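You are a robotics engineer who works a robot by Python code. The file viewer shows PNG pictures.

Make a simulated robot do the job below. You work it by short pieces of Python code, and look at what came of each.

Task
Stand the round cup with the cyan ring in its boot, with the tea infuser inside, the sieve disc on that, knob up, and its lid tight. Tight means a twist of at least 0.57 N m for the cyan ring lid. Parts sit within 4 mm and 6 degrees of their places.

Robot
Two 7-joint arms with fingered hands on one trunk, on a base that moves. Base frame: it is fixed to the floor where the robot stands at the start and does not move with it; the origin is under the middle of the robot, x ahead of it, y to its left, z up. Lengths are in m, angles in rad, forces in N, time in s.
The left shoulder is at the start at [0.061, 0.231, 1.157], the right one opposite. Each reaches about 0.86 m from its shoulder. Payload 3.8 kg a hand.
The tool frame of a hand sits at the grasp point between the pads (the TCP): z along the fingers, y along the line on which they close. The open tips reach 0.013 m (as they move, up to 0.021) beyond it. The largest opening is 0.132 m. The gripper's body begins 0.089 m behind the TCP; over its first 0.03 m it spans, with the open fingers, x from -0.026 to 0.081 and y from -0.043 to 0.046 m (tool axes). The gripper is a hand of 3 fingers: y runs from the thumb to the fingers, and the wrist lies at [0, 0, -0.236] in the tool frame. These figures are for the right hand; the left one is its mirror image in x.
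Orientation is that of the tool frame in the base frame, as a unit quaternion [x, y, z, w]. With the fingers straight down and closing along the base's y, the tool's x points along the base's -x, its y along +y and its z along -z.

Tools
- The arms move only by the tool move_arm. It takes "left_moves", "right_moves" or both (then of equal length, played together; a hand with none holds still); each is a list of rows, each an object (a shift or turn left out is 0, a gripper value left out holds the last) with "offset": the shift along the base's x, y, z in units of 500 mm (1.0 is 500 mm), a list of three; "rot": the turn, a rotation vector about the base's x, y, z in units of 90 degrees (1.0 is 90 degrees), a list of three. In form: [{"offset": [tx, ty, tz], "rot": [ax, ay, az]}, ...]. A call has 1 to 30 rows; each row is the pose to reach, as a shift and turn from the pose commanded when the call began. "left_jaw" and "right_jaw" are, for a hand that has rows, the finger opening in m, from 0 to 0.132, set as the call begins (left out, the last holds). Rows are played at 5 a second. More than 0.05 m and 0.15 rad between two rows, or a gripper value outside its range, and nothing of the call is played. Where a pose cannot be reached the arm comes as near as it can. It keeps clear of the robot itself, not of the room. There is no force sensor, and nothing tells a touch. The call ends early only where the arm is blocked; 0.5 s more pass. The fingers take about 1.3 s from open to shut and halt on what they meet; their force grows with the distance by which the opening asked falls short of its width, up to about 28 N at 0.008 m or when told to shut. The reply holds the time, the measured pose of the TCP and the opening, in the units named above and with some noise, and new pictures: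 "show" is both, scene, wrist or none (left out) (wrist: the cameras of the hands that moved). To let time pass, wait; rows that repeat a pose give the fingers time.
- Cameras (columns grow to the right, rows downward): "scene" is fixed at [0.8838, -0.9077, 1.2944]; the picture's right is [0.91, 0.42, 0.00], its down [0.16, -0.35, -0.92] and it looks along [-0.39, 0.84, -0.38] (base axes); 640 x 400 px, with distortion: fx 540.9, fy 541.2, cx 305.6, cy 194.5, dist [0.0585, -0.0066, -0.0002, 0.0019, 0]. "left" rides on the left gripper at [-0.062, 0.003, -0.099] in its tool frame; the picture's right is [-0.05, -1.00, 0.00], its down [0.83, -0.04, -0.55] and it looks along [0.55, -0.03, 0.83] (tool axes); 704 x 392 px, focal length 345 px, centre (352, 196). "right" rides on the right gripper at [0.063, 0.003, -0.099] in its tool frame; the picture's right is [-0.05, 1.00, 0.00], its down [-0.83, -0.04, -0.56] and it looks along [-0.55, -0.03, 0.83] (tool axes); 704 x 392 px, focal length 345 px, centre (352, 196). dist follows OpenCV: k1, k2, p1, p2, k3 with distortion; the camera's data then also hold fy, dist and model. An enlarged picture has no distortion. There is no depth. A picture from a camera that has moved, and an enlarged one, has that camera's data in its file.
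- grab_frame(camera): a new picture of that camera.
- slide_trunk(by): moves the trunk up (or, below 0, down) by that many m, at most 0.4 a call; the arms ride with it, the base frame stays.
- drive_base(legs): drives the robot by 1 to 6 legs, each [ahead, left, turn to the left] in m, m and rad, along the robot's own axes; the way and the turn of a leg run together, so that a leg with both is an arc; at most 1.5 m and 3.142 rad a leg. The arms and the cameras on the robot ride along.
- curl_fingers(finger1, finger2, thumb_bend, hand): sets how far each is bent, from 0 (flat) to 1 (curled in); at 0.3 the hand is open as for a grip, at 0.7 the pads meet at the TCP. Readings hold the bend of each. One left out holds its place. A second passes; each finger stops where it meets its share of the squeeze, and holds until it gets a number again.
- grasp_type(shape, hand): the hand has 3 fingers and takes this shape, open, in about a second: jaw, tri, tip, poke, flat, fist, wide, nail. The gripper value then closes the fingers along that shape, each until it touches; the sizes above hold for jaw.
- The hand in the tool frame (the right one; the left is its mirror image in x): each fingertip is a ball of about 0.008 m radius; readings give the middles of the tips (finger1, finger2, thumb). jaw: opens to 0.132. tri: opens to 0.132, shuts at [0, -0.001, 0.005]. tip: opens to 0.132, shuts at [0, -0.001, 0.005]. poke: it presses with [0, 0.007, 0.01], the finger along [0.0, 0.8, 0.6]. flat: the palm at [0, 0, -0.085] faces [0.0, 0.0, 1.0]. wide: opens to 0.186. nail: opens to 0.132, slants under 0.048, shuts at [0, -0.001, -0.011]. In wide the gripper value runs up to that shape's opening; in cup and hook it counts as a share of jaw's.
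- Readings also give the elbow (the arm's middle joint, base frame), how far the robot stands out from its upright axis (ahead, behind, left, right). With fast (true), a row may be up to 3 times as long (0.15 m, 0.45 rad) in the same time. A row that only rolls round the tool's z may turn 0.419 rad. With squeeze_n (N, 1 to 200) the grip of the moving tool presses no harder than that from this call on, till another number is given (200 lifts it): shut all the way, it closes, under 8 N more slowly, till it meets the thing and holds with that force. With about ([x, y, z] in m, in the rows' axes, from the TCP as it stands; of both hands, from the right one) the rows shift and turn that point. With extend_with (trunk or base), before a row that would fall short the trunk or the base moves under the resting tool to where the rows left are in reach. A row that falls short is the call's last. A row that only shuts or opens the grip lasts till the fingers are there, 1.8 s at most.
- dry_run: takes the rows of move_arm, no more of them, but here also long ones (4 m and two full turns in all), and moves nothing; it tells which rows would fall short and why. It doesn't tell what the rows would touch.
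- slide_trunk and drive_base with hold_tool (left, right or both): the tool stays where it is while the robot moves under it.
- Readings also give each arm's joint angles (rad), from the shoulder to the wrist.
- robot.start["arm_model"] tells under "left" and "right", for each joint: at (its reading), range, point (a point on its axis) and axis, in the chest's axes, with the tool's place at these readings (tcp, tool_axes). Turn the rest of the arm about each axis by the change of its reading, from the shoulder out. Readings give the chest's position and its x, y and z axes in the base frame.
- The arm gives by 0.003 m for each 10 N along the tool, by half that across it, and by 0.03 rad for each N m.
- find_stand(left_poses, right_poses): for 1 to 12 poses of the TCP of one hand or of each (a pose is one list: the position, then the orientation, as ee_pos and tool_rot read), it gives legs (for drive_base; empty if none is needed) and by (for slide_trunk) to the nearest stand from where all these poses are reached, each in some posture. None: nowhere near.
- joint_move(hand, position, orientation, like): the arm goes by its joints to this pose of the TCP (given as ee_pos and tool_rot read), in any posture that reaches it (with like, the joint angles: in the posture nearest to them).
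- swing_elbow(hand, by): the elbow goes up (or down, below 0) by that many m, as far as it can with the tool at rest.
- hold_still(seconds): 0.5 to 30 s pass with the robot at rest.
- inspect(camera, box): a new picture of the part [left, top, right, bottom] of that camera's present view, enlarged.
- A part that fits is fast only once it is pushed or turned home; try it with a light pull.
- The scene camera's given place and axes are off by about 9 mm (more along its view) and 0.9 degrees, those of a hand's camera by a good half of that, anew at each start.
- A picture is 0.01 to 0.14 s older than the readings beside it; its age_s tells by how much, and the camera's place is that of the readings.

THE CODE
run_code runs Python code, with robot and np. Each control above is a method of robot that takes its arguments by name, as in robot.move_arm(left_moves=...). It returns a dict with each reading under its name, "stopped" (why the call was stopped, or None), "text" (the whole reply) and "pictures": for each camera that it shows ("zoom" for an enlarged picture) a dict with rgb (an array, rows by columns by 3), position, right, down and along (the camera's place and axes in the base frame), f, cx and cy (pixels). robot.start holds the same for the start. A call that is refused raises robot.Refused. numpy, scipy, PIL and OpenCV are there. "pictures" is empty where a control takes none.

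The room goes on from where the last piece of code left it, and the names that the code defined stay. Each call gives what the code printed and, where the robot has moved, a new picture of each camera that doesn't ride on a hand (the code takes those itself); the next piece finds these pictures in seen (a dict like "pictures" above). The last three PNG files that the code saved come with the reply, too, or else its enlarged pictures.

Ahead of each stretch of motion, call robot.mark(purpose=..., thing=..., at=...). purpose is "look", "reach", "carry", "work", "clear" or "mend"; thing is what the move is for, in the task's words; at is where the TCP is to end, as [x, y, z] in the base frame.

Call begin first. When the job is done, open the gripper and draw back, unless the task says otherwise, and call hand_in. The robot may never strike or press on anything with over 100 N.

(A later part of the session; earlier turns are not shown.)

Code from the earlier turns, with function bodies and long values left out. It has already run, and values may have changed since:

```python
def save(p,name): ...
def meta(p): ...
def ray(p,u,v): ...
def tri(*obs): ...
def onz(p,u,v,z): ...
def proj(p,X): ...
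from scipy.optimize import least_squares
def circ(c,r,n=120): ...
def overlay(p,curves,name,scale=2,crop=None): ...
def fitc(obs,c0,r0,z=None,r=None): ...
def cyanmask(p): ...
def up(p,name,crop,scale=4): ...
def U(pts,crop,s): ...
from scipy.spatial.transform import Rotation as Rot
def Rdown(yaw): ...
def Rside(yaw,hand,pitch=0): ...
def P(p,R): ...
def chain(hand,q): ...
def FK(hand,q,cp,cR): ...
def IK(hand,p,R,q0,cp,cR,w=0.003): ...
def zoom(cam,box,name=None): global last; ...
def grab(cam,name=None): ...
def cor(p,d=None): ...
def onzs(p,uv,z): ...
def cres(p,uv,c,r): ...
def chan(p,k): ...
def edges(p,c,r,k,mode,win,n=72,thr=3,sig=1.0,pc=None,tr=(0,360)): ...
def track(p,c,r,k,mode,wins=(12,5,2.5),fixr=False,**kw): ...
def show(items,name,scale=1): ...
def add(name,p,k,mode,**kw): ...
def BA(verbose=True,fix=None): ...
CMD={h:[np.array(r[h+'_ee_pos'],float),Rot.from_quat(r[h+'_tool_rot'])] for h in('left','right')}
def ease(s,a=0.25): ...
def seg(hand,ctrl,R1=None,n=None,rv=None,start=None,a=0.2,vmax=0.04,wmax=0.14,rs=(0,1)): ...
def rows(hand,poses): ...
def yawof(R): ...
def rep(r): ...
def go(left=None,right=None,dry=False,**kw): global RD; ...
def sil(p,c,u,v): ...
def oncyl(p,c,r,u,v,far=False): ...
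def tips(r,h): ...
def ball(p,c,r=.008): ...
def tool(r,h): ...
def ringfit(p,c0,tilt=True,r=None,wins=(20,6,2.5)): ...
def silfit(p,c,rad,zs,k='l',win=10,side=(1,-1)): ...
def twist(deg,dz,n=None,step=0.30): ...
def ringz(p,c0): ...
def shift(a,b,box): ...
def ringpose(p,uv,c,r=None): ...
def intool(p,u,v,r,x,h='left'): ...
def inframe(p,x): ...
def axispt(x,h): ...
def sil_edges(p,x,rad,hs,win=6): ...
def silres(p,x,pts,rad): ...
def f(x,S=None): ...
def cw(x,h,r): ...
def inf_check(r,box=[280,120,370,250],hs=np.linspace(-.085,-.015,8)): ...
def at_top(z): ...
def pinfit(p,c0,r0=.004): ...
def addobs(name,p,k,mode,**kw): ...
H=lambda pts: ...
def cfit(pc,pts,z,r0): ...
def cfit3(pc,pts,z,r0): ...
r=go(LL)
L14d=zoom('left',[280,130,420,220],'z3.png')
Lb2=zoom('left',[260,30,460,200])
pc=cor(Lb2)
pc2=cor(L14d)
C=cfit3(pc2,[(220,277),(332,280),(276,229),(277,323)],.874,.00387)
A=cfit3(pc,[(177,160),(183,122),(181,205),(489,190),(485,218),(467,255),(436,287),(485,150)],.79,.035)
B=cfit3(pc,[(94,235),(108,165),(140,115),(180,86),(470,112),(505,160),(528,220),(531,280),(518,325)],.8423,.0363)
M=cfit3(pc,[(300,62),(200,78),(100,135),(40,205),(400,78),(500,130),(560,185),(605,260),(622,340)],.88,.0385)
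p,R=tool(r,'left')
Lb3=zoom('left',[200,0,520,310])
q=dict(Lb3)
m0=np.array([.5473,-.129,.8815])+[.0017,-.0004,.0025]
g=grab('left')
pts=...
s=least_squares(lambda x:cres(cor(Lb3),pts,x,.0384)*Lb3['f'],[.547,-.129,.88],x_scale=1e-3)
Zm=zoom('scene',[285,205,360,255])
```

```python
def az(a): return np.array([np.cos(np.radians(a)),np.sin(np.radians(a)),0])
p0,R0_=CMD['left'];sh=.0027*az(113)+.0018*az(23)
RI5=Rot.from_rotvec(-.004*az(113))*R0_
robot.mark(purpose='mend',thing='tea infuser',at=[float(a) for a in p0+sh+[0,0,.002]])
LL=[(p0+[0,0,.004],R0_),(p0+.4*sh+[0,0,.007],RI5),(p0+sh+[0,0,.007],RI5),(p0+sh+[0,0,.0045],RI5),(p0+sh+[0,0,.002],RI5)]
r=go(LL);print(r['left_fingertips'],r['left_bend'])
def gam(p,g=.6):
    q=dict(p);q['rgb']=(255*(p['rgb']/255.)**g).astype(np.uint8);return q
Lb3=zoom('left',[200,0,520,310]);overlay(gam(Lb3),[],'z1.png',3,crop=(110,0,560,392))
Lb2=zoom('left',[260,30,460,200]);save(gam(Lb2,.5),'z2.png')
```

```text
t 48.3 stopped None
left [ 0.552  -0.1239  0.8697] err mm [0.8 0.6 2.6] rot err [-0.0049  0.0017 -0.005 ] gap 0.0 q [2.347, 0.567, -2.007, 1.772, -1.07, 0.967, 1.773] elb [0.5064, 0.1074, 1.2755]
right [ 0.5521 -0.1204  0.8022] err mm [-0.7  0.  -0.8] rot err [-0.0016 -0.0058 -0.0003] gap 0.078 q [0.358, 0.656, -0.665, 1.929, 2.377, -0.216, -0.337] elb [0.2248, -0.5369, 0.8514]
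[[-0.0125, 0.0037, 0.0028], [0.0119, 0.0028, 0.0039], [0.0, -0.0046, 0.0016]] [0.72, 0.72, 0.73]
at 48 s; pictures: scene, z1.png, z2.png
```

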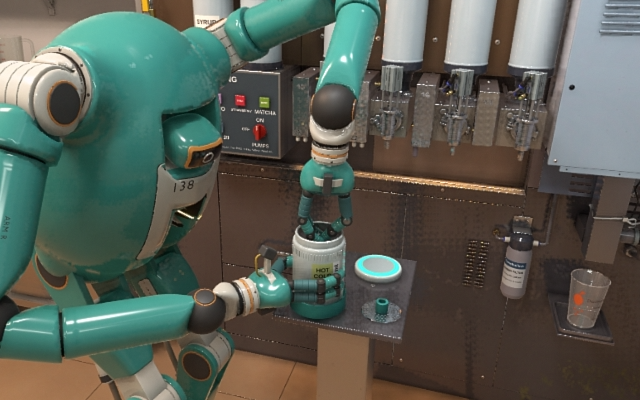

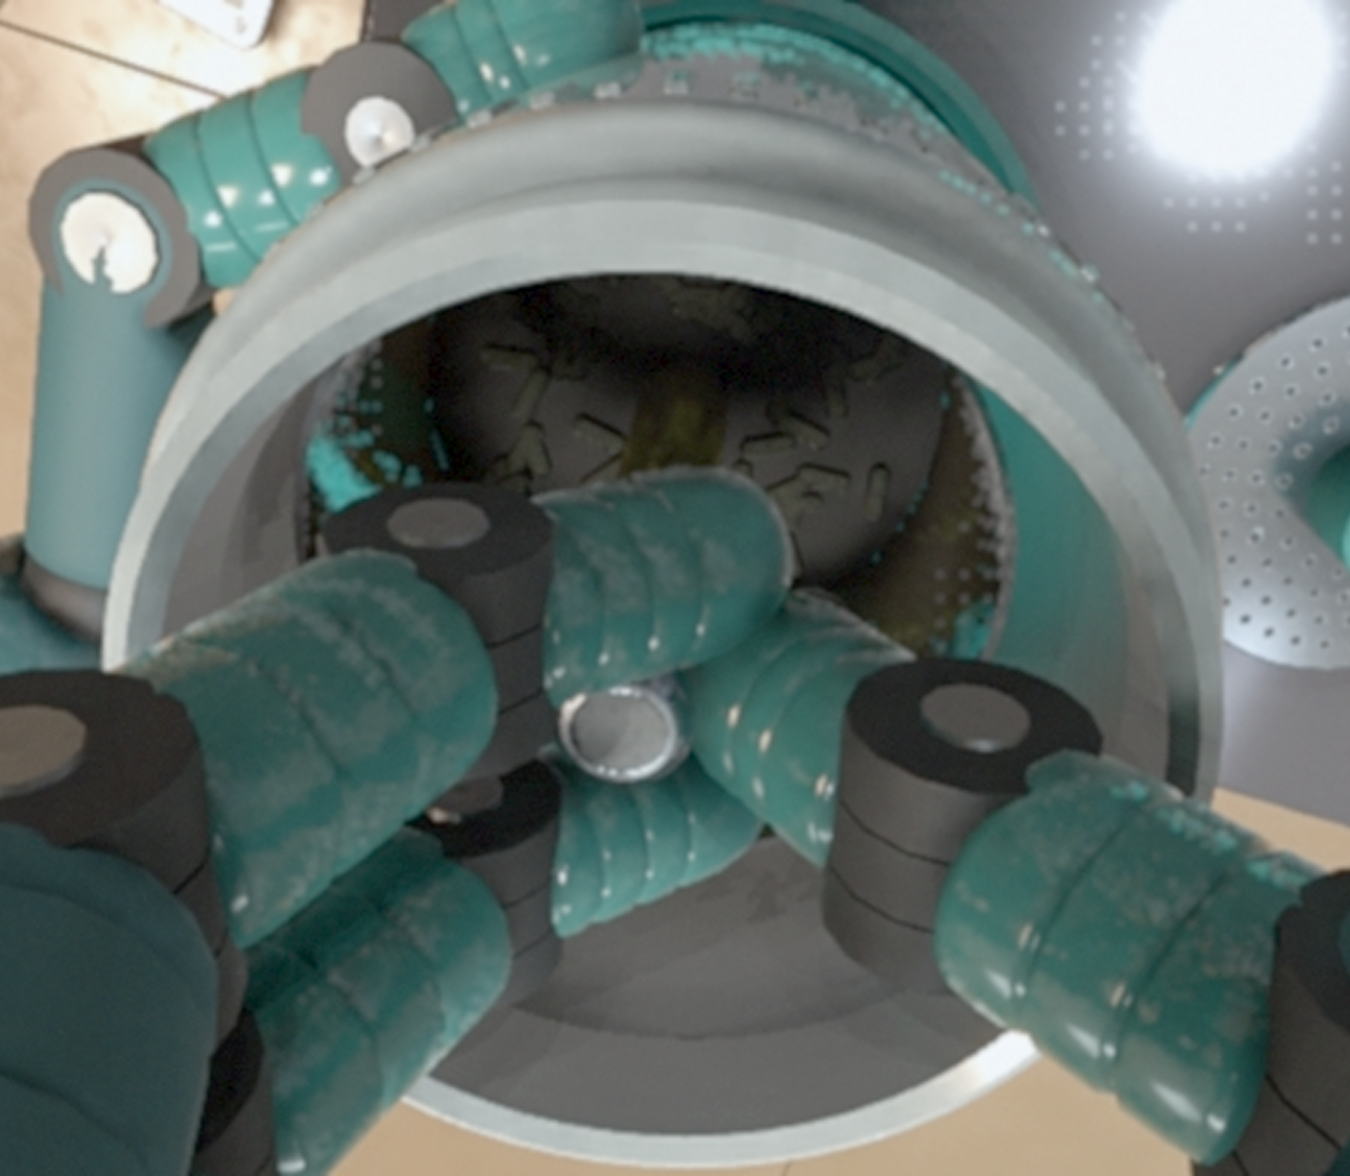

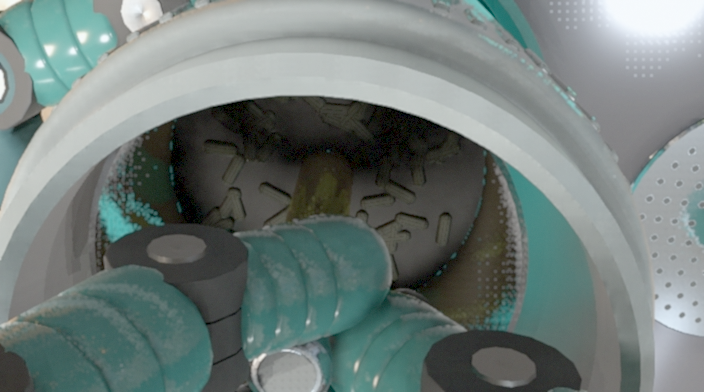

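```python
pts=U([(163,640),(660,272),(1169,720),(690,1135),(430,1076),(1003,1031),(275,410),(1030,420),(1135,560),(185,530)],(110,0),3)
s=least_squares(lambda x:cres(cor(Lb3),pts,x,.0384)*Lb3['f'],[.547,-.129,.88],x_scale=1e-3);M=s.x;print(M,s.fun.round(1))
pc=cor(Lb2)
A=cfit3(pc,[(171,160),(175,128),(176,200),(485,180),(479,212),(462,248),(432,280),(484,155)],.79,.035)
B=cfit3(pc,[(94,225),(103,180),(118,148),(503,160),(522,220),(526,280),(516,325)],.8423,.0363)
L14e=zoom('left',[280,130,420,220],'z1.png')
C=cfit3(cor(L14e),[(219,274),(330,277),(275,227),(276,320)],.874,.00387)
print('rim-mouth',(B-M)*1e3,'tea-mouth',(A-M)*1e3,'pin-mouth',(C-M)*1e3)
Zi6=zoom('scene',[295,205,355,245],'z2.png')
```

```text
[ 0.5477 -0.1289  0.8811] [ 0.5  1.6 -0.7  0.2  0.1  1.2  0.3  0.2 -1.2 -1.9]
rim-mouth [ -3.4737  -0.2804 -38.4291] tea-mouth [ -4.2391   1.0724 -90.8307] pin-mouth [-3.4307 -0.2496 -5.678 ]
at 48 s; pictures: z1.png, z2.png
```

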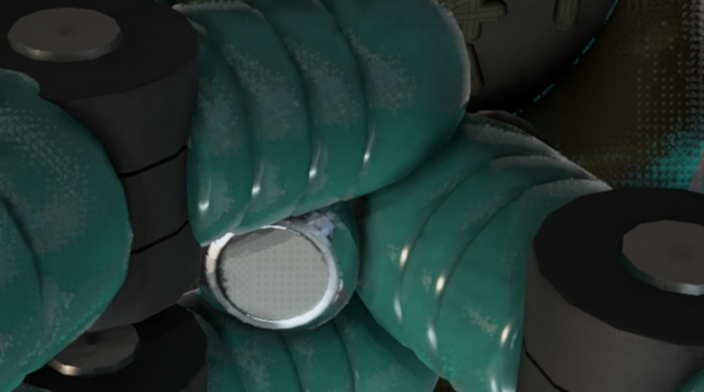

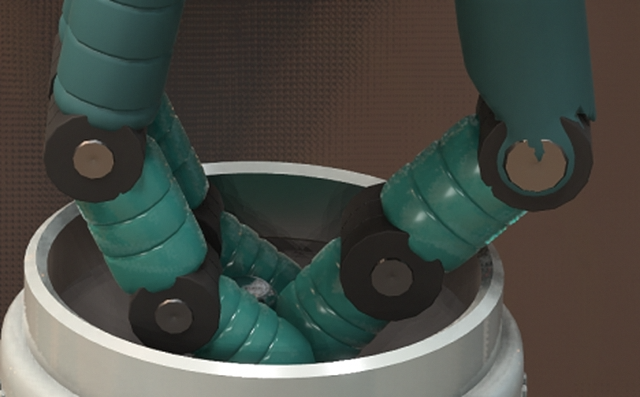

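```python
def measure_inside(x0,M0,show_=True,tearange=((150,260),(-40,75)),rimrange=((150,225),(-5,70)),usepin=True):
    La=gam(zoom('left',[200,0,520,310]));Lr=gam(zoom('left',[260,30,460,200]),.5);Lp=zoom('left',[280,130,420,220])
    M=M0.copy()
    for w in(8,3):
        uvm=np.vstack([edges(La,M,.0384,'l','rise',w,thr=1.5,tr=t,n=n) for t,n in(((20,200),40),((265,320),14))])
        s=least_squares(lambda x:cres(cor(La),uvm,x,.0384)*La['f'],M,x_scale=1e-3,loss='cauchy');M=s.x
    print('mouth',M,len(uvm),np.median(np.abs(s.fun)).round(2));x=x0.copy()
    for w in(9,4):
        uvr=np.vstack([e for e in[edges(Lr,np.zeros(3),.0349,'l','rise',w,thr=1,tr=t,n=14,pc=inframe(Lr,x),sig=1.3) for t in rimrange] if len(e)])
        uvt=np.vstack([e for e in[edges(Lr,np.array([0,0,-.0535]),.0349,'cy','ridge',w,thr=4,tr=t,n=30,pc=inframe(Lr,x),sig=1.3) for t in tearange] if len(e)])
        uvp=edges(Lp,np.array([0,0,.0312]),.0041,'l','rise',w*1.5,thr=3,n=24,pc=inframe(Lp,x))
        f=lambda x:np.r_[cres(inframe(Lr,x),uvr,np.zeros(3),.0349)*Lr['f'],cres(inframe(Lr,x),uvt,np.array([0,0,-.0535]),.0349)*Lr['f'],cres(inframe(Lp,x),uvp,np.array([0,0,.0312]),.0040)*Lp['f']*(.5 if usepin else 0)]
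        s=least_squares(f,x,x_scale=[1e-3]*3+[1e-2]*2,loss='cauchy');x=s.x
    print(len(uvr),len(uvt),len(uvp),np.median(np.abs(s.fun)).round(2),'tilt',np.degrees(x[3:]))
    for nm,h in(('pin',.0312),('rim',0),('foot',-.1)):
        d=(axispt(x,h)-M)*1e3;print(nm,d.round(1),'az23 %.1f az113 %.1f'%(d@az(23),d@az(113)))
    if show_:show([(La,[uvm]),(Lr,[uvr,uvt]),(Lp,[uvp])],'z1.png')
    return x,M
x,M=measure_inside(np.r_[B,0.02,0.01],M)
```

```text
mouth [ 0.5477 -0.1292  0.8809] 45 0.32
16 11 24 0.82 tilt [1.1115 0.5871]
pin [-3.6 -0.5 -6.2] az23 -3.5 az113 0.9
rim [ -3.9   0.1 -37.4] az23 -3.6 az113 1.6
foot [  -4.9    2.  -137.4] az23 -3.7 az113 3.8
at 48 s; pictures: z1.png
```

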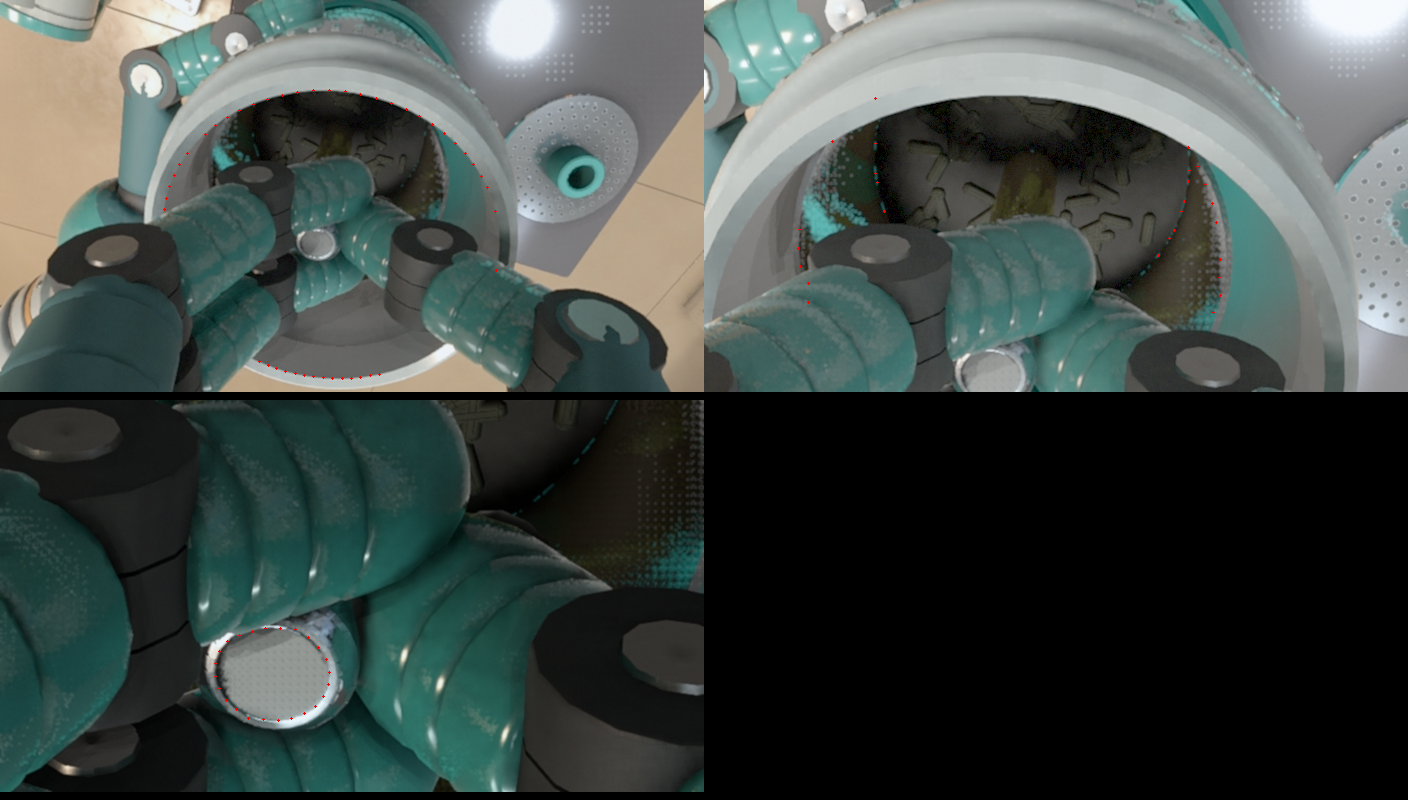

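```python
p0,R0_=CMD['left'];sh=.0030*az(23)-.0010*az(113)
RI6=Rot.from_rotvec(-.010*az(113)-.010*az(23))*R0_
robot.mark(purpose='mend',thing='tea infuser',at=[float(a) for a in p0+sh])
r=go([(p0+[0,0,.004],R0_),(p0+sh+[0,0,.006],RI6)]);print(r['left_fingertips'],r['left_bend'])
x1=x.copy();x1[:3]+=sh+[0,0,.003];x1[3:]=[.01,0]
x,M=measure_inside(x1,M)
```

```text
t 49.2 stopped None
left [ 0.5542 -0.1242  0.8734] err mm [-0.2  0.   0.3] rot err [-0.0013  0.0015 -0.0069] gap 0.0 q [2.356, 0.576, -2.005, 1.777, -1.073, 0.967, 1.775] elb [0.5027, 0.1069, 1.2773]
right [ 0.5521 -0.1201  0.8022] err mm [-0.7  0.3 -0.8] rot err [-0.0008 -0.007   0.0028] gap 0.078 q [0.358, 0.656, -0.665, 1.929, 2.377, -0.216, -0.337] elb [0.2248, -0.5369, 0.8514]
[[-0.0125, 0.0037, 0.0028], [0.0119, 0.0028, 0.0039], [0.0, -0.0046, 0.0016]] [0.72, 0.72, 0.73]
mouth [ 0.5483 -0.1288  0.8816] 47 0.32
16 19 24 0.49 tilt [1.639  1.0614]
pin [-1.   0.1 -1.5] az23 -0.9 az113 0.5
rim [ -1.6   1.  -32.7] az23 -1.1 az113 1.6
foot [  -3.5    3.9 -132.6] az23 -1.7 az113 4.9
at 49 s; pictures: scene, z1.png
```

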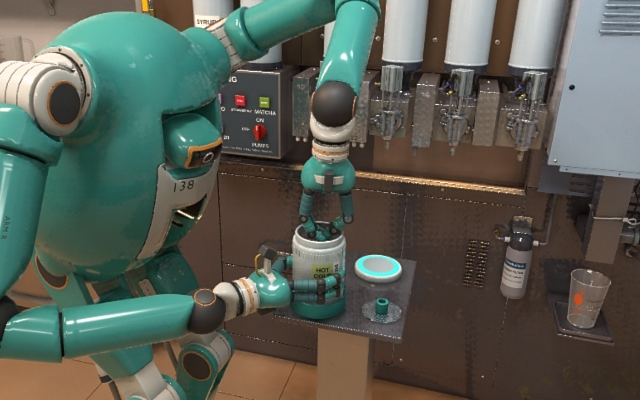

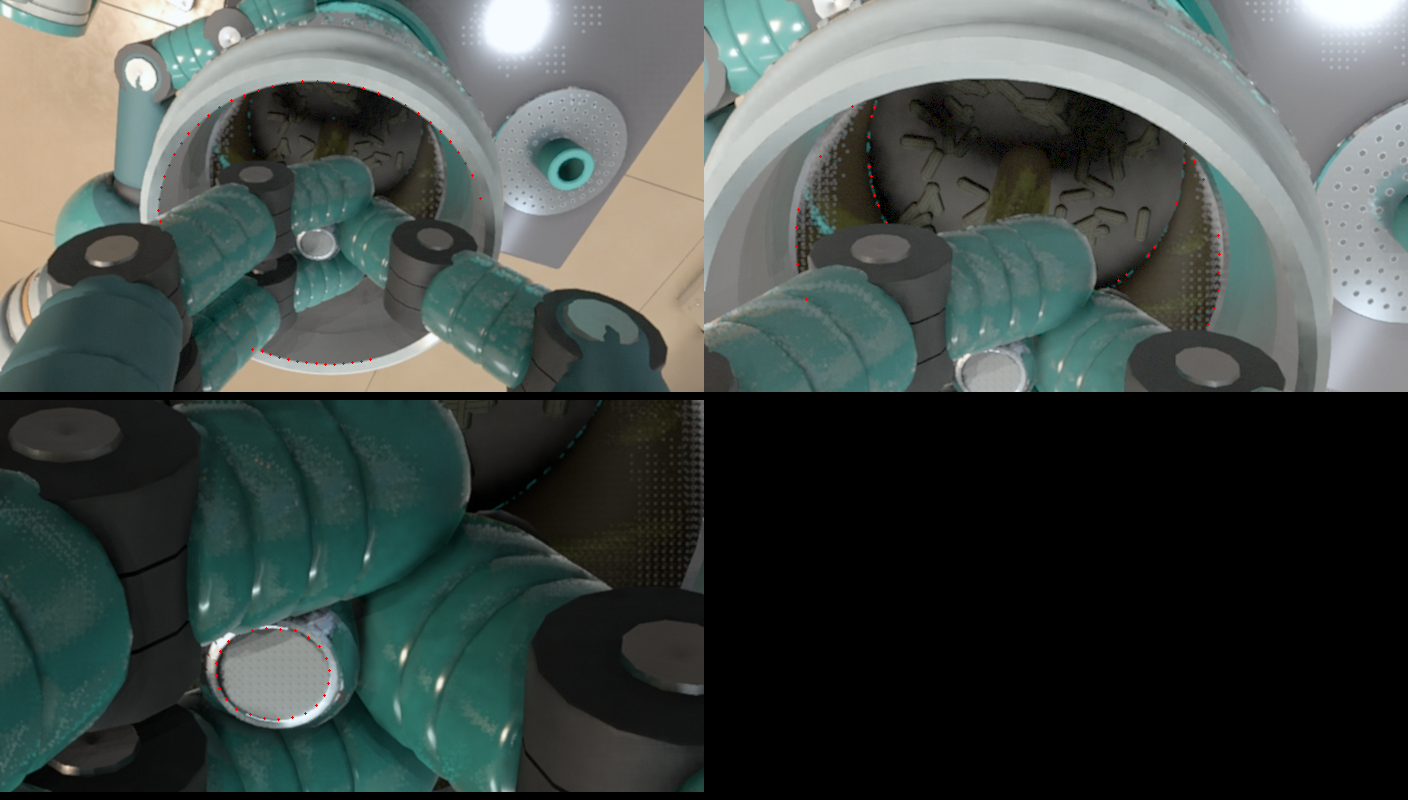

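```python
p0,R0_=CMD['left']
RI7=Rot.from_rotvec(-.013*az(113)-.036*az(23))*R0_
r=go(seg('left',[p0+[0,0,-.001]],RI7,n=2))
x1=x.copy();x1[3:]=[0,0];x1[:3]=axispt(x,.0312)-[0,0,.032]
x,M=measure_inside(x1,M)
```

```text
t 50.0 stopped None
left [ 0.5545 -0.1253  0.8737] err mm [ 0.1 -1.1  1.6] rot err [-0.0017 -0.0015  0.0007] gap 0.0 q [2.368, 0.59, -2.019, 1.817, -1.114, 0.916, 1.815] elb [0.5005, 0.1096, 1.2808]
right [ 0.5521 -0.1202  0.8022] err mm [-0.7  0.2 -0.8] rot err [-0.001  -0.0039  0.0016] gap 0.078 q [0.358, 0.656, -0.665, 1.929, 2.377, -0.216, -0.337] elb [0.2248, -0.5369, 0.8514]
mouth [ 0.5475 -0.1278  0.8823] 46 0.25
15 15 24 0.52 tilt [ 0.1023 -0.028 ]
pin [-0.4  0.5 -3.4] az23 -0.2 az113 0.6
rim [ -0.4   0.5 -34.6] az23 -0.2 az113 0.7
foot [  -0.4    0.7 -134.6] az23 -0.1 az113 0.8
at 50 s; pictures: scene, z1.png
```

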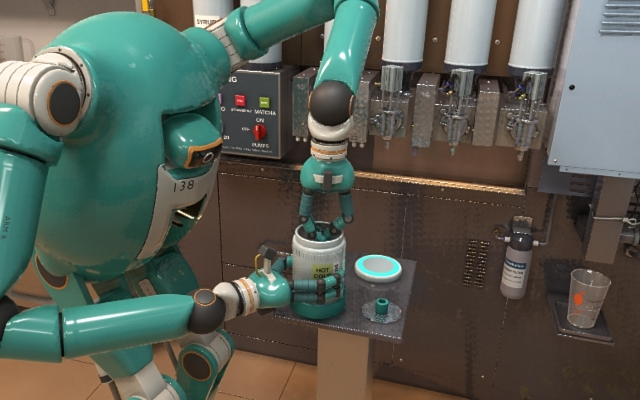

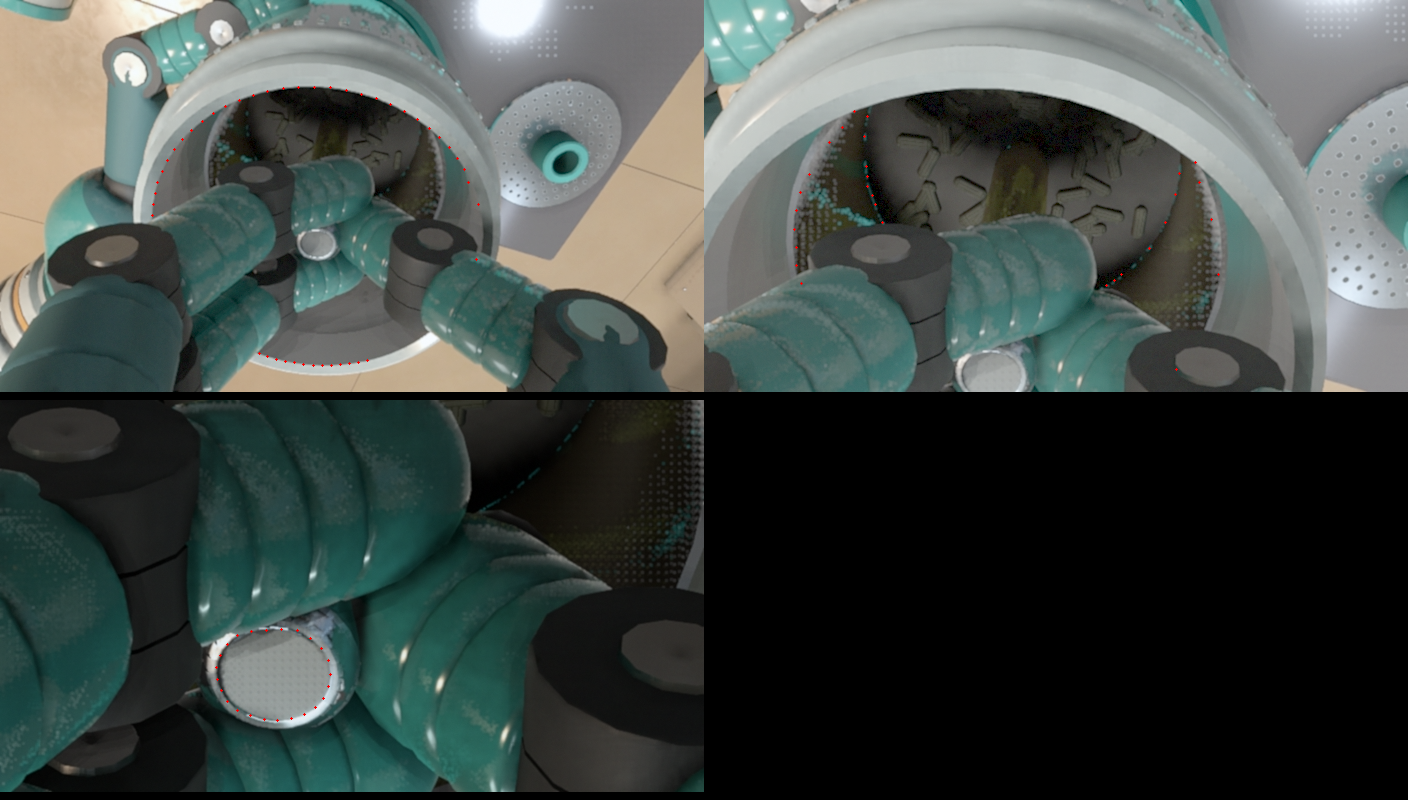

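```python
p0,R0_=CMD['left']
robot.mark(purpose='carry',thing='tea infuser',at=[float(a) for a in p0+[0,0,-.0055]])
r=go([(p0+[0,0,-.003],R0_),(p0+[0,0,-.0055],R0_)]);print(r['left_fingertips'],r['left_bend'])
x1=x.copy();x1[2]-=.003
x,M=measure_inside(x1,M)
Zi6=zoom('scene',[295,205,355,245],'z2.png')
```

```text
t 50.7 stopped None
left [ 0.5544 -0.1263  0.8695] err mm [ 0.  -2.1  2.9] rot err [-0.0034 -0.0004 -0.0009] gap 0.0 q [2.361, 0.585, -2.023, 1.815, -1.121, 0.908, 1.82] elb [0.5027, 0.1113, 1.2791]
right [ 0.5519 -0.12    0.8021] err mm [-0.9  0.4 -0.9] rot err [-0.0016 -0.0058 -0.0003] gap 0.0779 q [0.356, 0.654, -0.665, 1.927, 2.377, -0.216, -0.339] elb [0.2248, -0.5369, 0.8514]
[[-0.012, 0.0023, 0.0028], [0.0119, 0.0028, 0.0039], [-0.0005, -0.0039, 0.0016]] [0.72, 0.72, 0.73]
mouth [ 0.546  -0.1271  0.8824] 38 0.18
16 19 9 0.61 tilt [-0.2456  0.9632]
pin [ 1.1  0.1 -6. ] az23 1.1 az113 -0.3
rim [  0.6  -0.  -37.2] az23 0.5 az113 -0.2
foot [  -1.1   -0.4 -137.2] az23 -1.2 az113 0.0
at 51 s; pictures: scene, z1.png, z2.png
```

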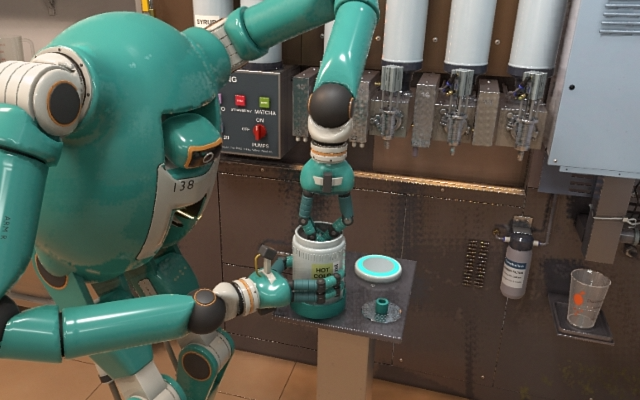

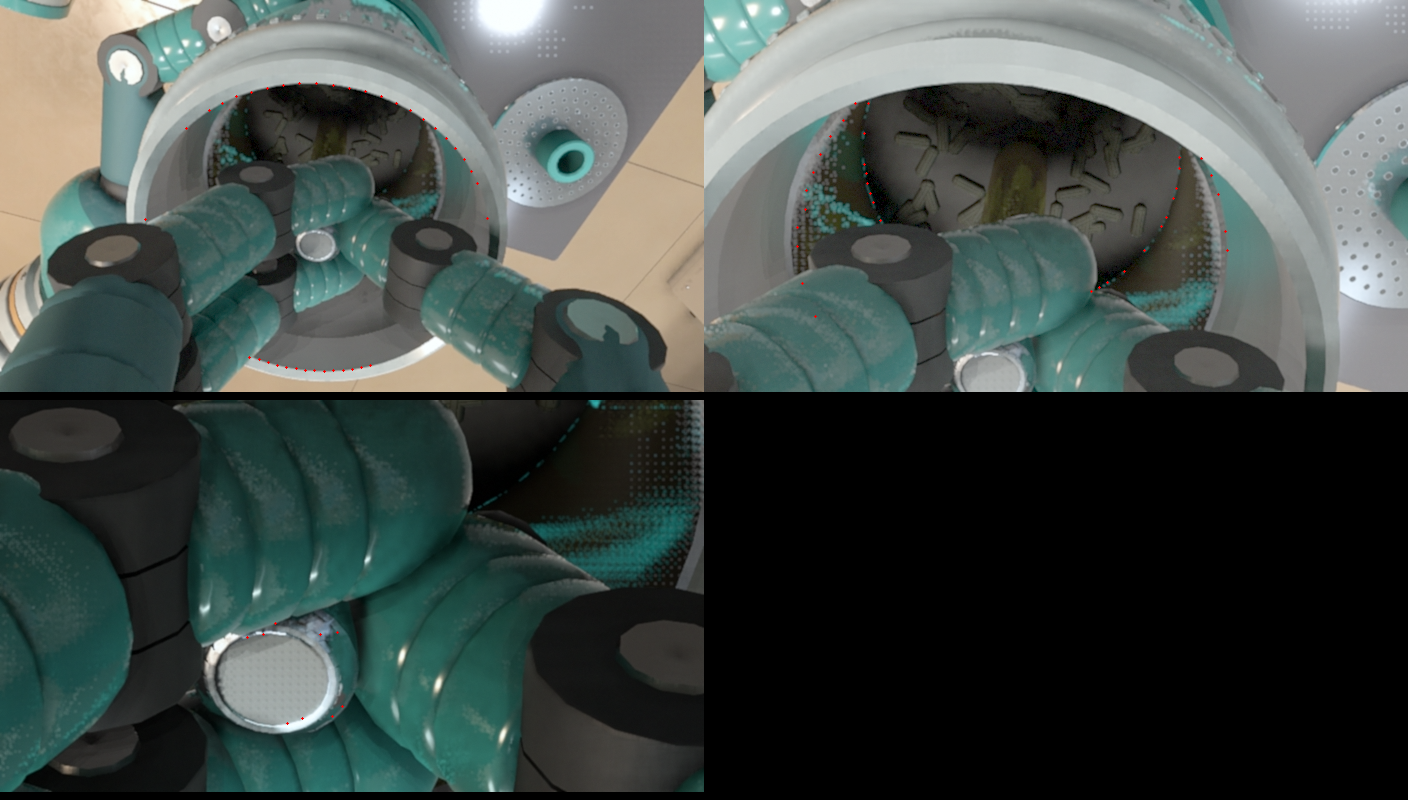

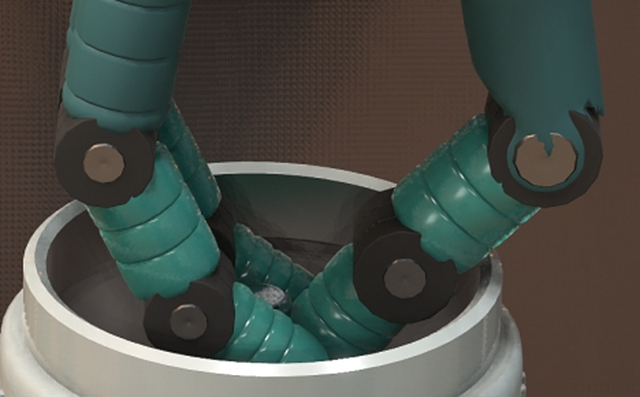

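```python
robot.mark(purpose='clear',thing='tea infuser',at=[float(a) for a in CMD['left'][0]])
r=robot.curl_fingers(finger1=0.63,hand='left');RD=r;rep(r);print(r['left_fingertips'],r['left_bend'])
Lb3=zoom('left',[200,0,520,310]);overlay(gam(Lb3),[],'z1.png',2,crop=(110,0,560,392))
Zi6=zoom('scene',[295,205,355,245],'z2.png')
```

```text
t 52.0 stopped None
left [ 0.5542 -0.1244  0.8684] err mm [-0.2 -0.2  1.8] rot err [-0.0017 -0.0015  0.0007] gap 0.0023 q [2.36, 0.585, -2.023, 1.813, -1.121, 0.909, 1.817] elb [0.5027, 0.1113, 1.2791]
right [ 0.5519 -0.1202  0.8021] err mm [-0.9  0.2 -0.9] rot err [-0.0008 -0.007   0.0028] gap 0.0771 q [0.356, 0.653, -0.663, 1.927, 2.377, -0.22, -0.34] elb [0.2248, -0.5369, 0.8514]
[[-0.012, 0.0105, 0.0046], [0.012, 0.0047, 0.0048], [-0.0002, -0.0012, 0.0012]] [0.69, 0.72, 0.74]
at 52 s; pictures: scene, z1.png, z2.png
```

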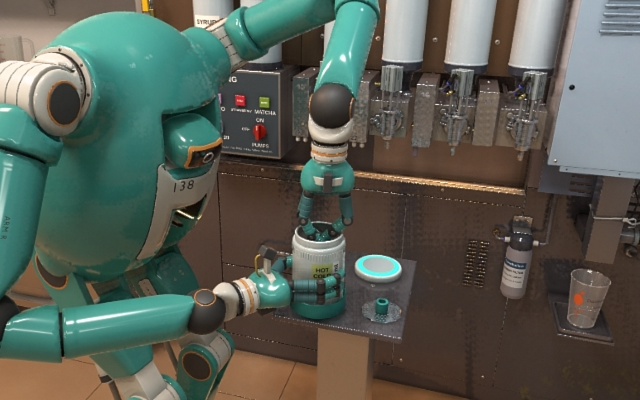

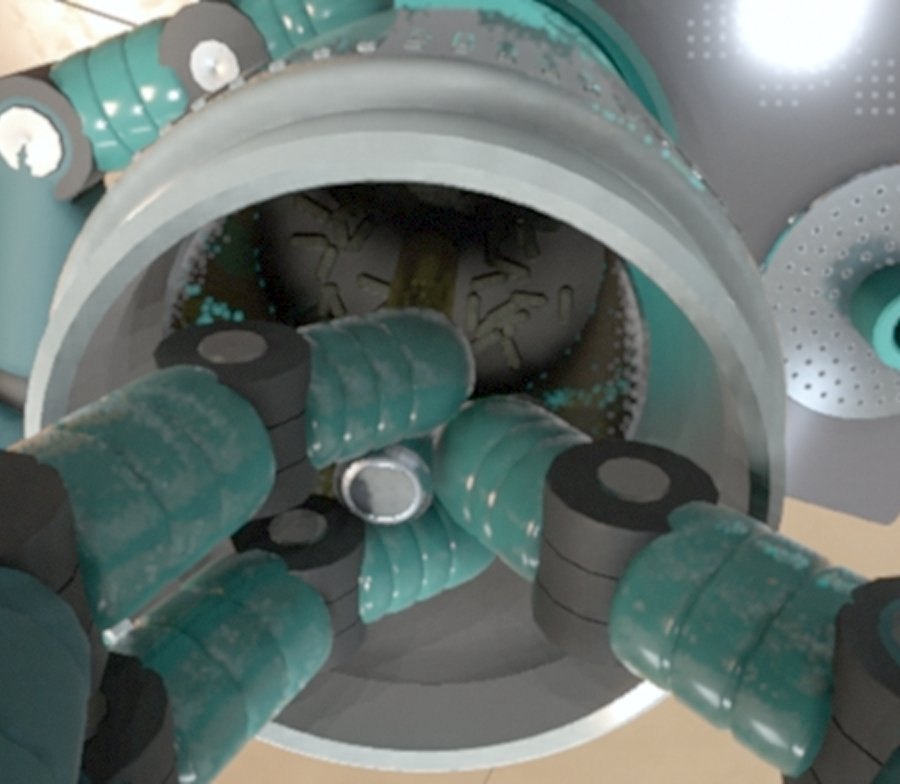

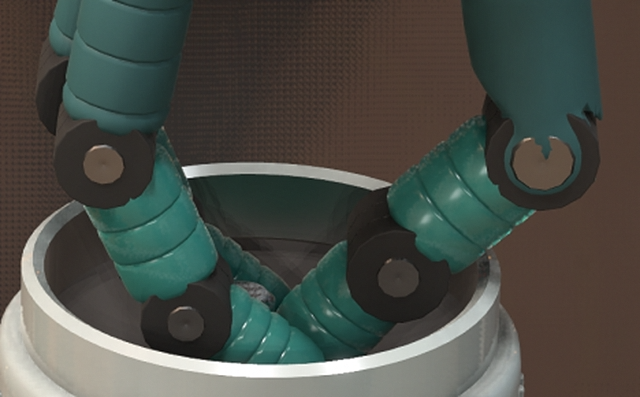

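```python
print(r['text'])
r=robot.curl_fingers(finger1=0.59,finger2=0.715,thumb_bend=0.72,hand='left');RD=r;rep(r);print(r['left_fingertips'],r['left_bend'])
Lb3=zoom('left',[200,0,520,310]);overlay(gam(Lb3),[],'z1.png',2,crop=(110,0,560,392))
Zi6=zoom('scene',[295,205,355,245],'z2.png')
```

```text
t: 52.0
left_ee_pos: [0.5542, -0.1244, 0.8684]
left_tool_rot: [0.834, -0.551, -0.011, 0.008]
left_finger_gap: 0.0023
left_shape: fingers
left_bend: [0.69, 0.72, 0.74]
left_fingertips: [[-0.012, 0.0105, 0.0046], [0.012, 0.0047, 0.0048], [-0.0002, -0.0012, 0.0012]]
left_joint angles: [2.36, 0.585, -2.023, 1.813, -1.121, 0.909, 1.817]
left_elbow: [0.5027, 0.1113, 1.2791]
right_ee_pos: [0.5519, -0.1202, 0.8021]
right_tool_rot: [0.61, 0.356, 0.614, -0.353]
right_finger_gap: 0.0771
right_shape: jaw
right_bend: [0.46, 0.46, 0.47]
right_fingertips: [[0.0121, 0.047, 0.0041], [-0.0124, 0.0467, 0.0049], [-0.0002, -0.0492, 0.0044]]
right_joint angles: [0.356, 0.653, -0.663, 1.927, 2.377, -0.22, -0.34]
right_elbow: [0.2248, -0.5369, 0.8514]
trunk travel left (down, up): [-0.427, 0.055]
robot x, y, heading: [0.1352, -0.1169, -0.001]
stands out: [0.469, 0.28, 0.306, 0.493]
chest position: [0.1624, -0.1195, 1.1271]
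chest axes: [[0.9389, -0.0009, -0.3441], [0.0009, 1.0, -0.0001], [0.3441, -0.0003, 0.9389]]
t 52.9 stopped None
left [ 0.5542 -0.1246  0.8684] err mm [-0.2 -0.4  1.8] rot err [ 0.0016 -0.0037 -0.001 ] gap 0.0086 q [2.361, 0.585, -2.025, 1.815, -1.122, 0.908, 1.82] elb [0.5027, 0.1113, 1.2791]
right [ 0.552  -0.1202  0.8022] err mm [-0.8  0.2 -0.8] rot err [-0.0008 -0.007   0.0028] gap 0.0771 q [0.356, 0.653, -0.663, 1.927, 2.377, -0.218, -0.339] elb [0.2248, -0.5369, 0.8514]
[[-0.0113, 0.015, 0.0019], [0.0118, 0.0057, 0.0042], [-0.0007, -0.0053, 0.0027]] [0.67, 0.71, 0.72]
at 53 s; pictures: scene, z1.png, z2.png
```

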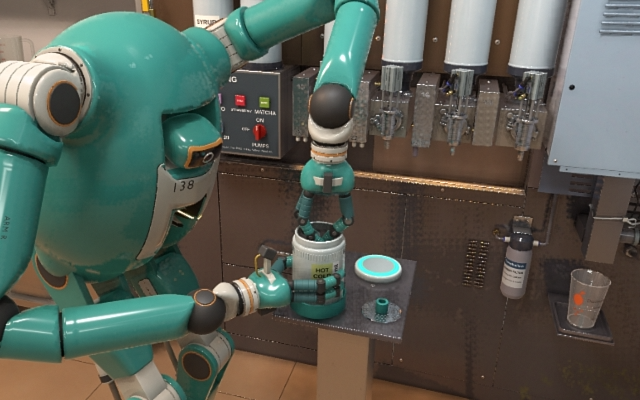

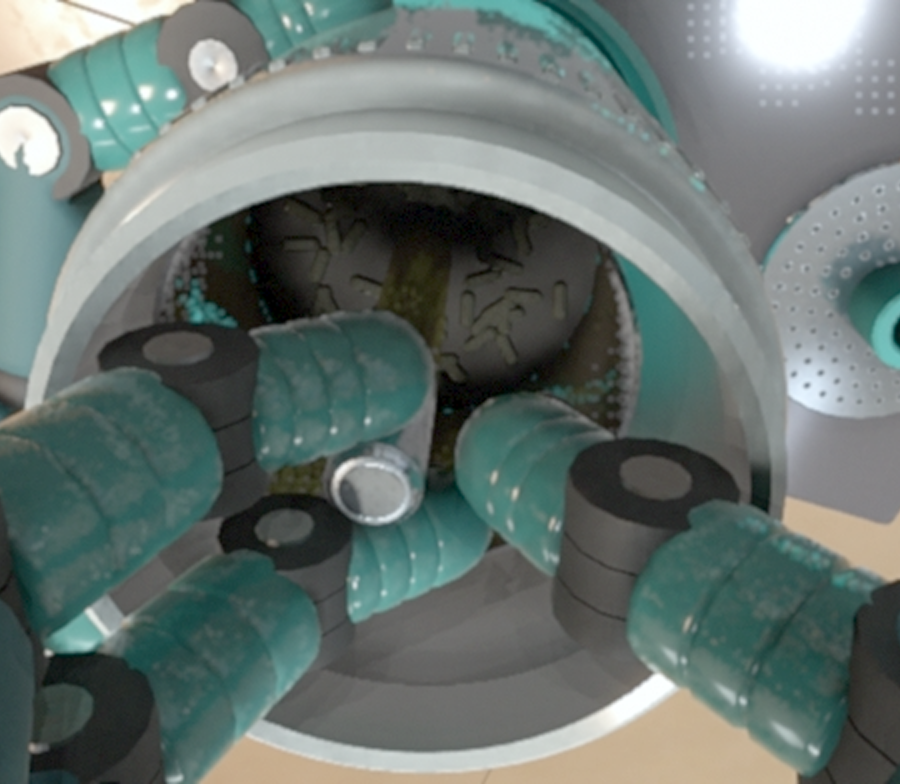

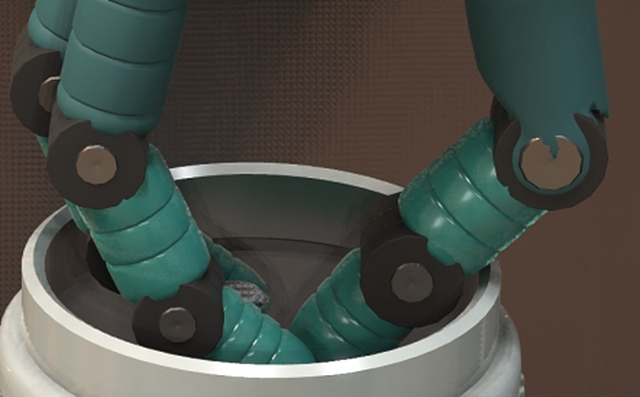

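```python
Lw=grab('left');save(gam(Lw),'l1.png')
print('dist joint f1',intool(Lb3,*U([(180,348)],(110,0),2)[0],r,-.0225),'f2',intool(Zi6,176,324,r,.0225),'f2 mid',intool(Zi6,94,164,r,.0235),'f1 mid',intool(Zi6,53,92,r,-.0005))
print('thumb',intool(Zi6,413,283,r,.0105),intool(Zi6,551,162,r,.012))
p,R=tool(r,'left');print('mouth in tool',R.inv().apply(np.array([.5469,-.1285,.8815])-p))
print('pin',intool(Lb3,*U([(372,488)],(110,0),2)[0],r,0))
x1=x.copy();x1[:3]-=.004*az(23);x1[3:]=[.01,-.02]
xx,MM=measure_inside(x1,M)
```

```text
dist joint f1 [-0.0225  0.0296 -0.0201] f2 [ 0.0225  0.0231 -0.0113] f2 mid [ 0.0235  0.0384 -0.042 ] f1 mid [-0.0005  0.0467 -0.0441]
thumb [ 0.0105 -0.0182 -0.0153] [ 0.012  -0.0408 -0.0409]
mouth in tool [ 0.0006  0.0085 -0.0129]
pin [ 0.      0.013  -0.0086]
mouth [ 0.5452 -0.1281  0.8842] 35 0.58
12 16 10 0.61 tilt [0.0298 0.0702]
pin [-2.4 -1.  -7.2] az23 -2.6 az113 -0.0
rim [ -2.4  -1.  -38.4] az23 -2.6 az113 0.0
foot [  -2.6   -1.  -138.4] az23 -2.7 az113 0.1
at 53 s; pictures: l1.png, z1.png
```

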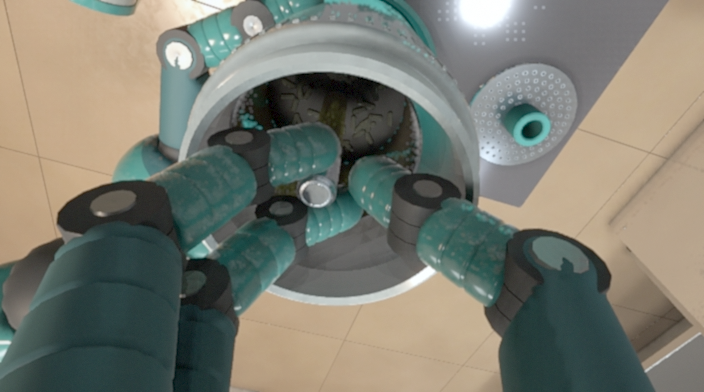

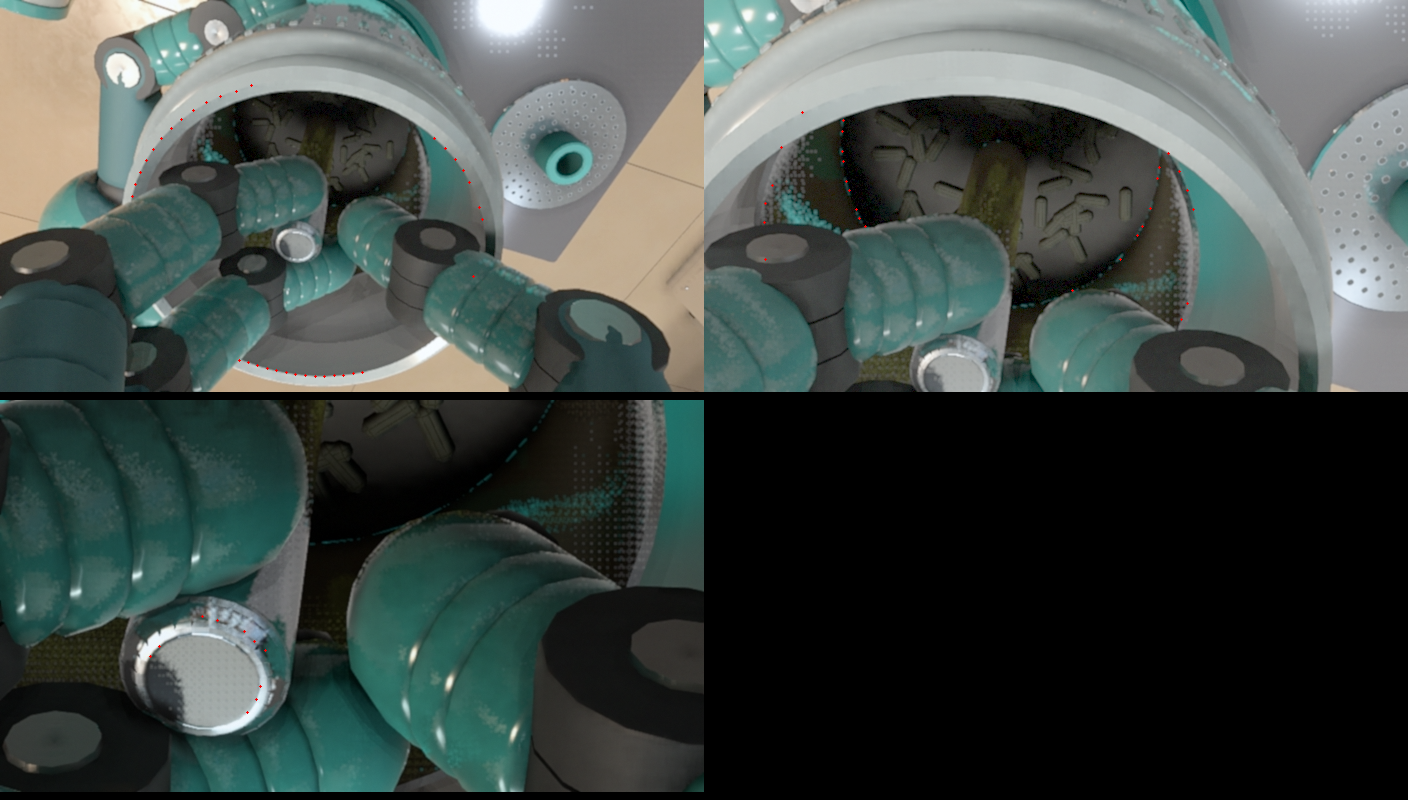

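```python
r=go([tuple(CMD['left'])],squeeze_n=200);print(r['left_fingertips'],r['left_bend'],r['left_shape'])
r=robot.curl_fingers(finger1=0.60,hand='left');RD=r;rep(r);print(r['left_fingertips'],r['left_bend'])
Lb3=zoom('left',[200,0,520,310]);overlay(gam(Lb3),[],'z1.png',2,crop=(110,0,560,392))
Zi6=zoom('scene',[295,205,355,245],'z2.png')
```

```text
t 53.6 stopped None
left [ 0.5557 -0.1225  0.8699] err mm [1.3 1.7 3.3] rot err [-0.0006 -0.0071 -0.001 ] gap 0.0152 q [2.361, 0.586, -2.023, 1.812, -1.121, 0.911, 1.815] elb [0.5027, 0.1113, 1.2791]
right [ 0.5508 -0.1207  0.8034] err mm [-2.  -0.3  0.4] rot err [-0.0008 -0.007   0.0028] gap 0.0772 q [0.353, 0.654, -0.663, 1.93, 2.375, -0.222, -0.342] elb [0.228, -0.5367, 0.8467]
[[-0.0118, 0.0247, 0.004], [0.0119, 0.0081, 0.0043], [0.0001, -0.002, 0.0013]] [0.6, 0.7, 0.74] fingers
t 54.5 stopped None
left [ 0.5543 -0.1252  0.8699] err mm [-0.1 -1.   3.3] rot err [-0.0001 -0.0026 -0.001 ] gap 0.0147 q [2.363, 0.585, -2.023, 1.815, -1.121, 0.909, 1.82] elb [0.5003, 0.1111, 1.2824]
right [ 0.552  -0.1207  0.8041] err mm [-0.8 -0.3  1.1] rot err [-0.001  -0.0039  0.0016] gap 0.0772 q [0.358, 0.656, -0.665, 1.929, 2.377, -0.216, -0.337] elb [0.2275, -0.5337, 0.8485]
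[[-0.0122, 0.0202, 0.0053], [0.0125, 0.0113, 0.0049], [-0.0003, -0.007, 0.0031]] [0.63, 0.69, 0.69]
at 55 s; pictures: scene, z1.png, z2.png
```

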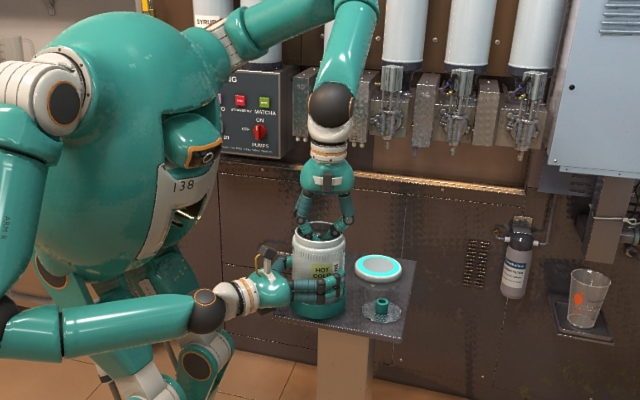

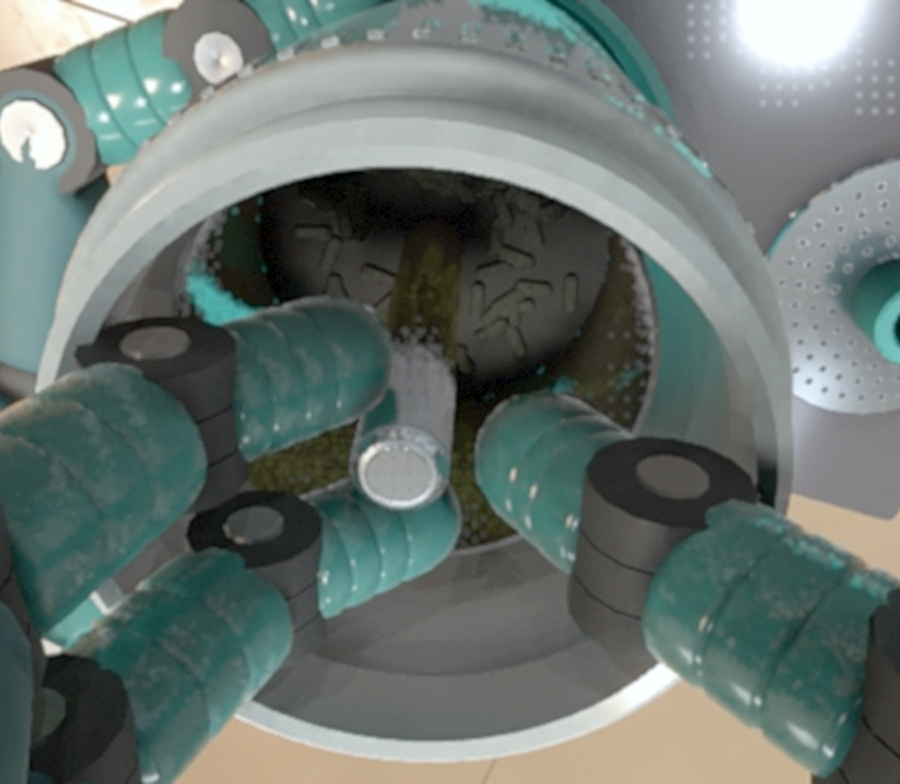

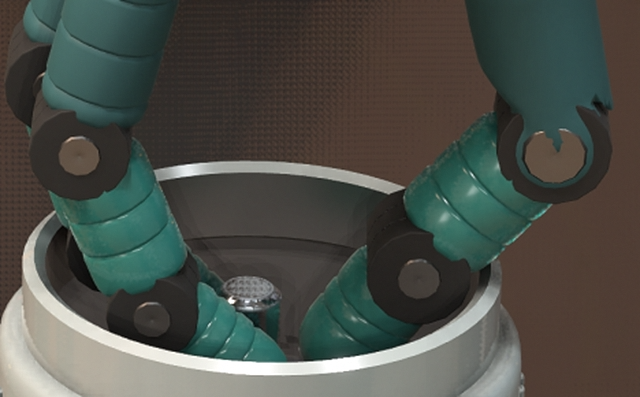

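```python
p0,R0_=CMD['left']
robot.mark(purpose='clear',thing='tea infuser',at=[float(p0[0]),float(p0[1]),.91])
r=go([(np.r_[p0[:2],z],R0_) for z in(.872,.881,.895,.907,.912)]);print(r['left_fingertips'],r['left_bend'])
Lb3=zoom('left',[230,0,490,220]);overlay(gam(Lb3),[],'z1.png',2)
Zi6=zoom('scene',[295,205,355,245],'z2.png')
```

```text
t 56.0 stopped None
left [ 0.5549 -0.1249  0.9117] err mm [ 0.5 -0.7 -0.3] rot err [-0.0001 -0.0026 -0.001 ] gap 0.0181 q [2.423, 0.639, -1.972, 1.824, -1.054, 0.993, 1.784] elb [0.4893, 0.1206, 1.3017]
right [ 0.5523 -0.1209  0.8041] err mm [-0.5 -0.5  1.1] rot err [ 0.0009 -0.0044 -0.0003] gap 0.0772 q [0.356, 0.654, -0.665, 1.929, 2.377, -0.216, -0.337] elb [0.2275, -0.5337, 0.8485]
[[-0.0111, 0.0249, 0.0044], [0.0125, 0.0113, 0.0049], [0.0002, -0.0065, 0.0022]] [0.6, 0.69, 0.72]
at 56 s; pictures: scene, z1.png, z2.png
```

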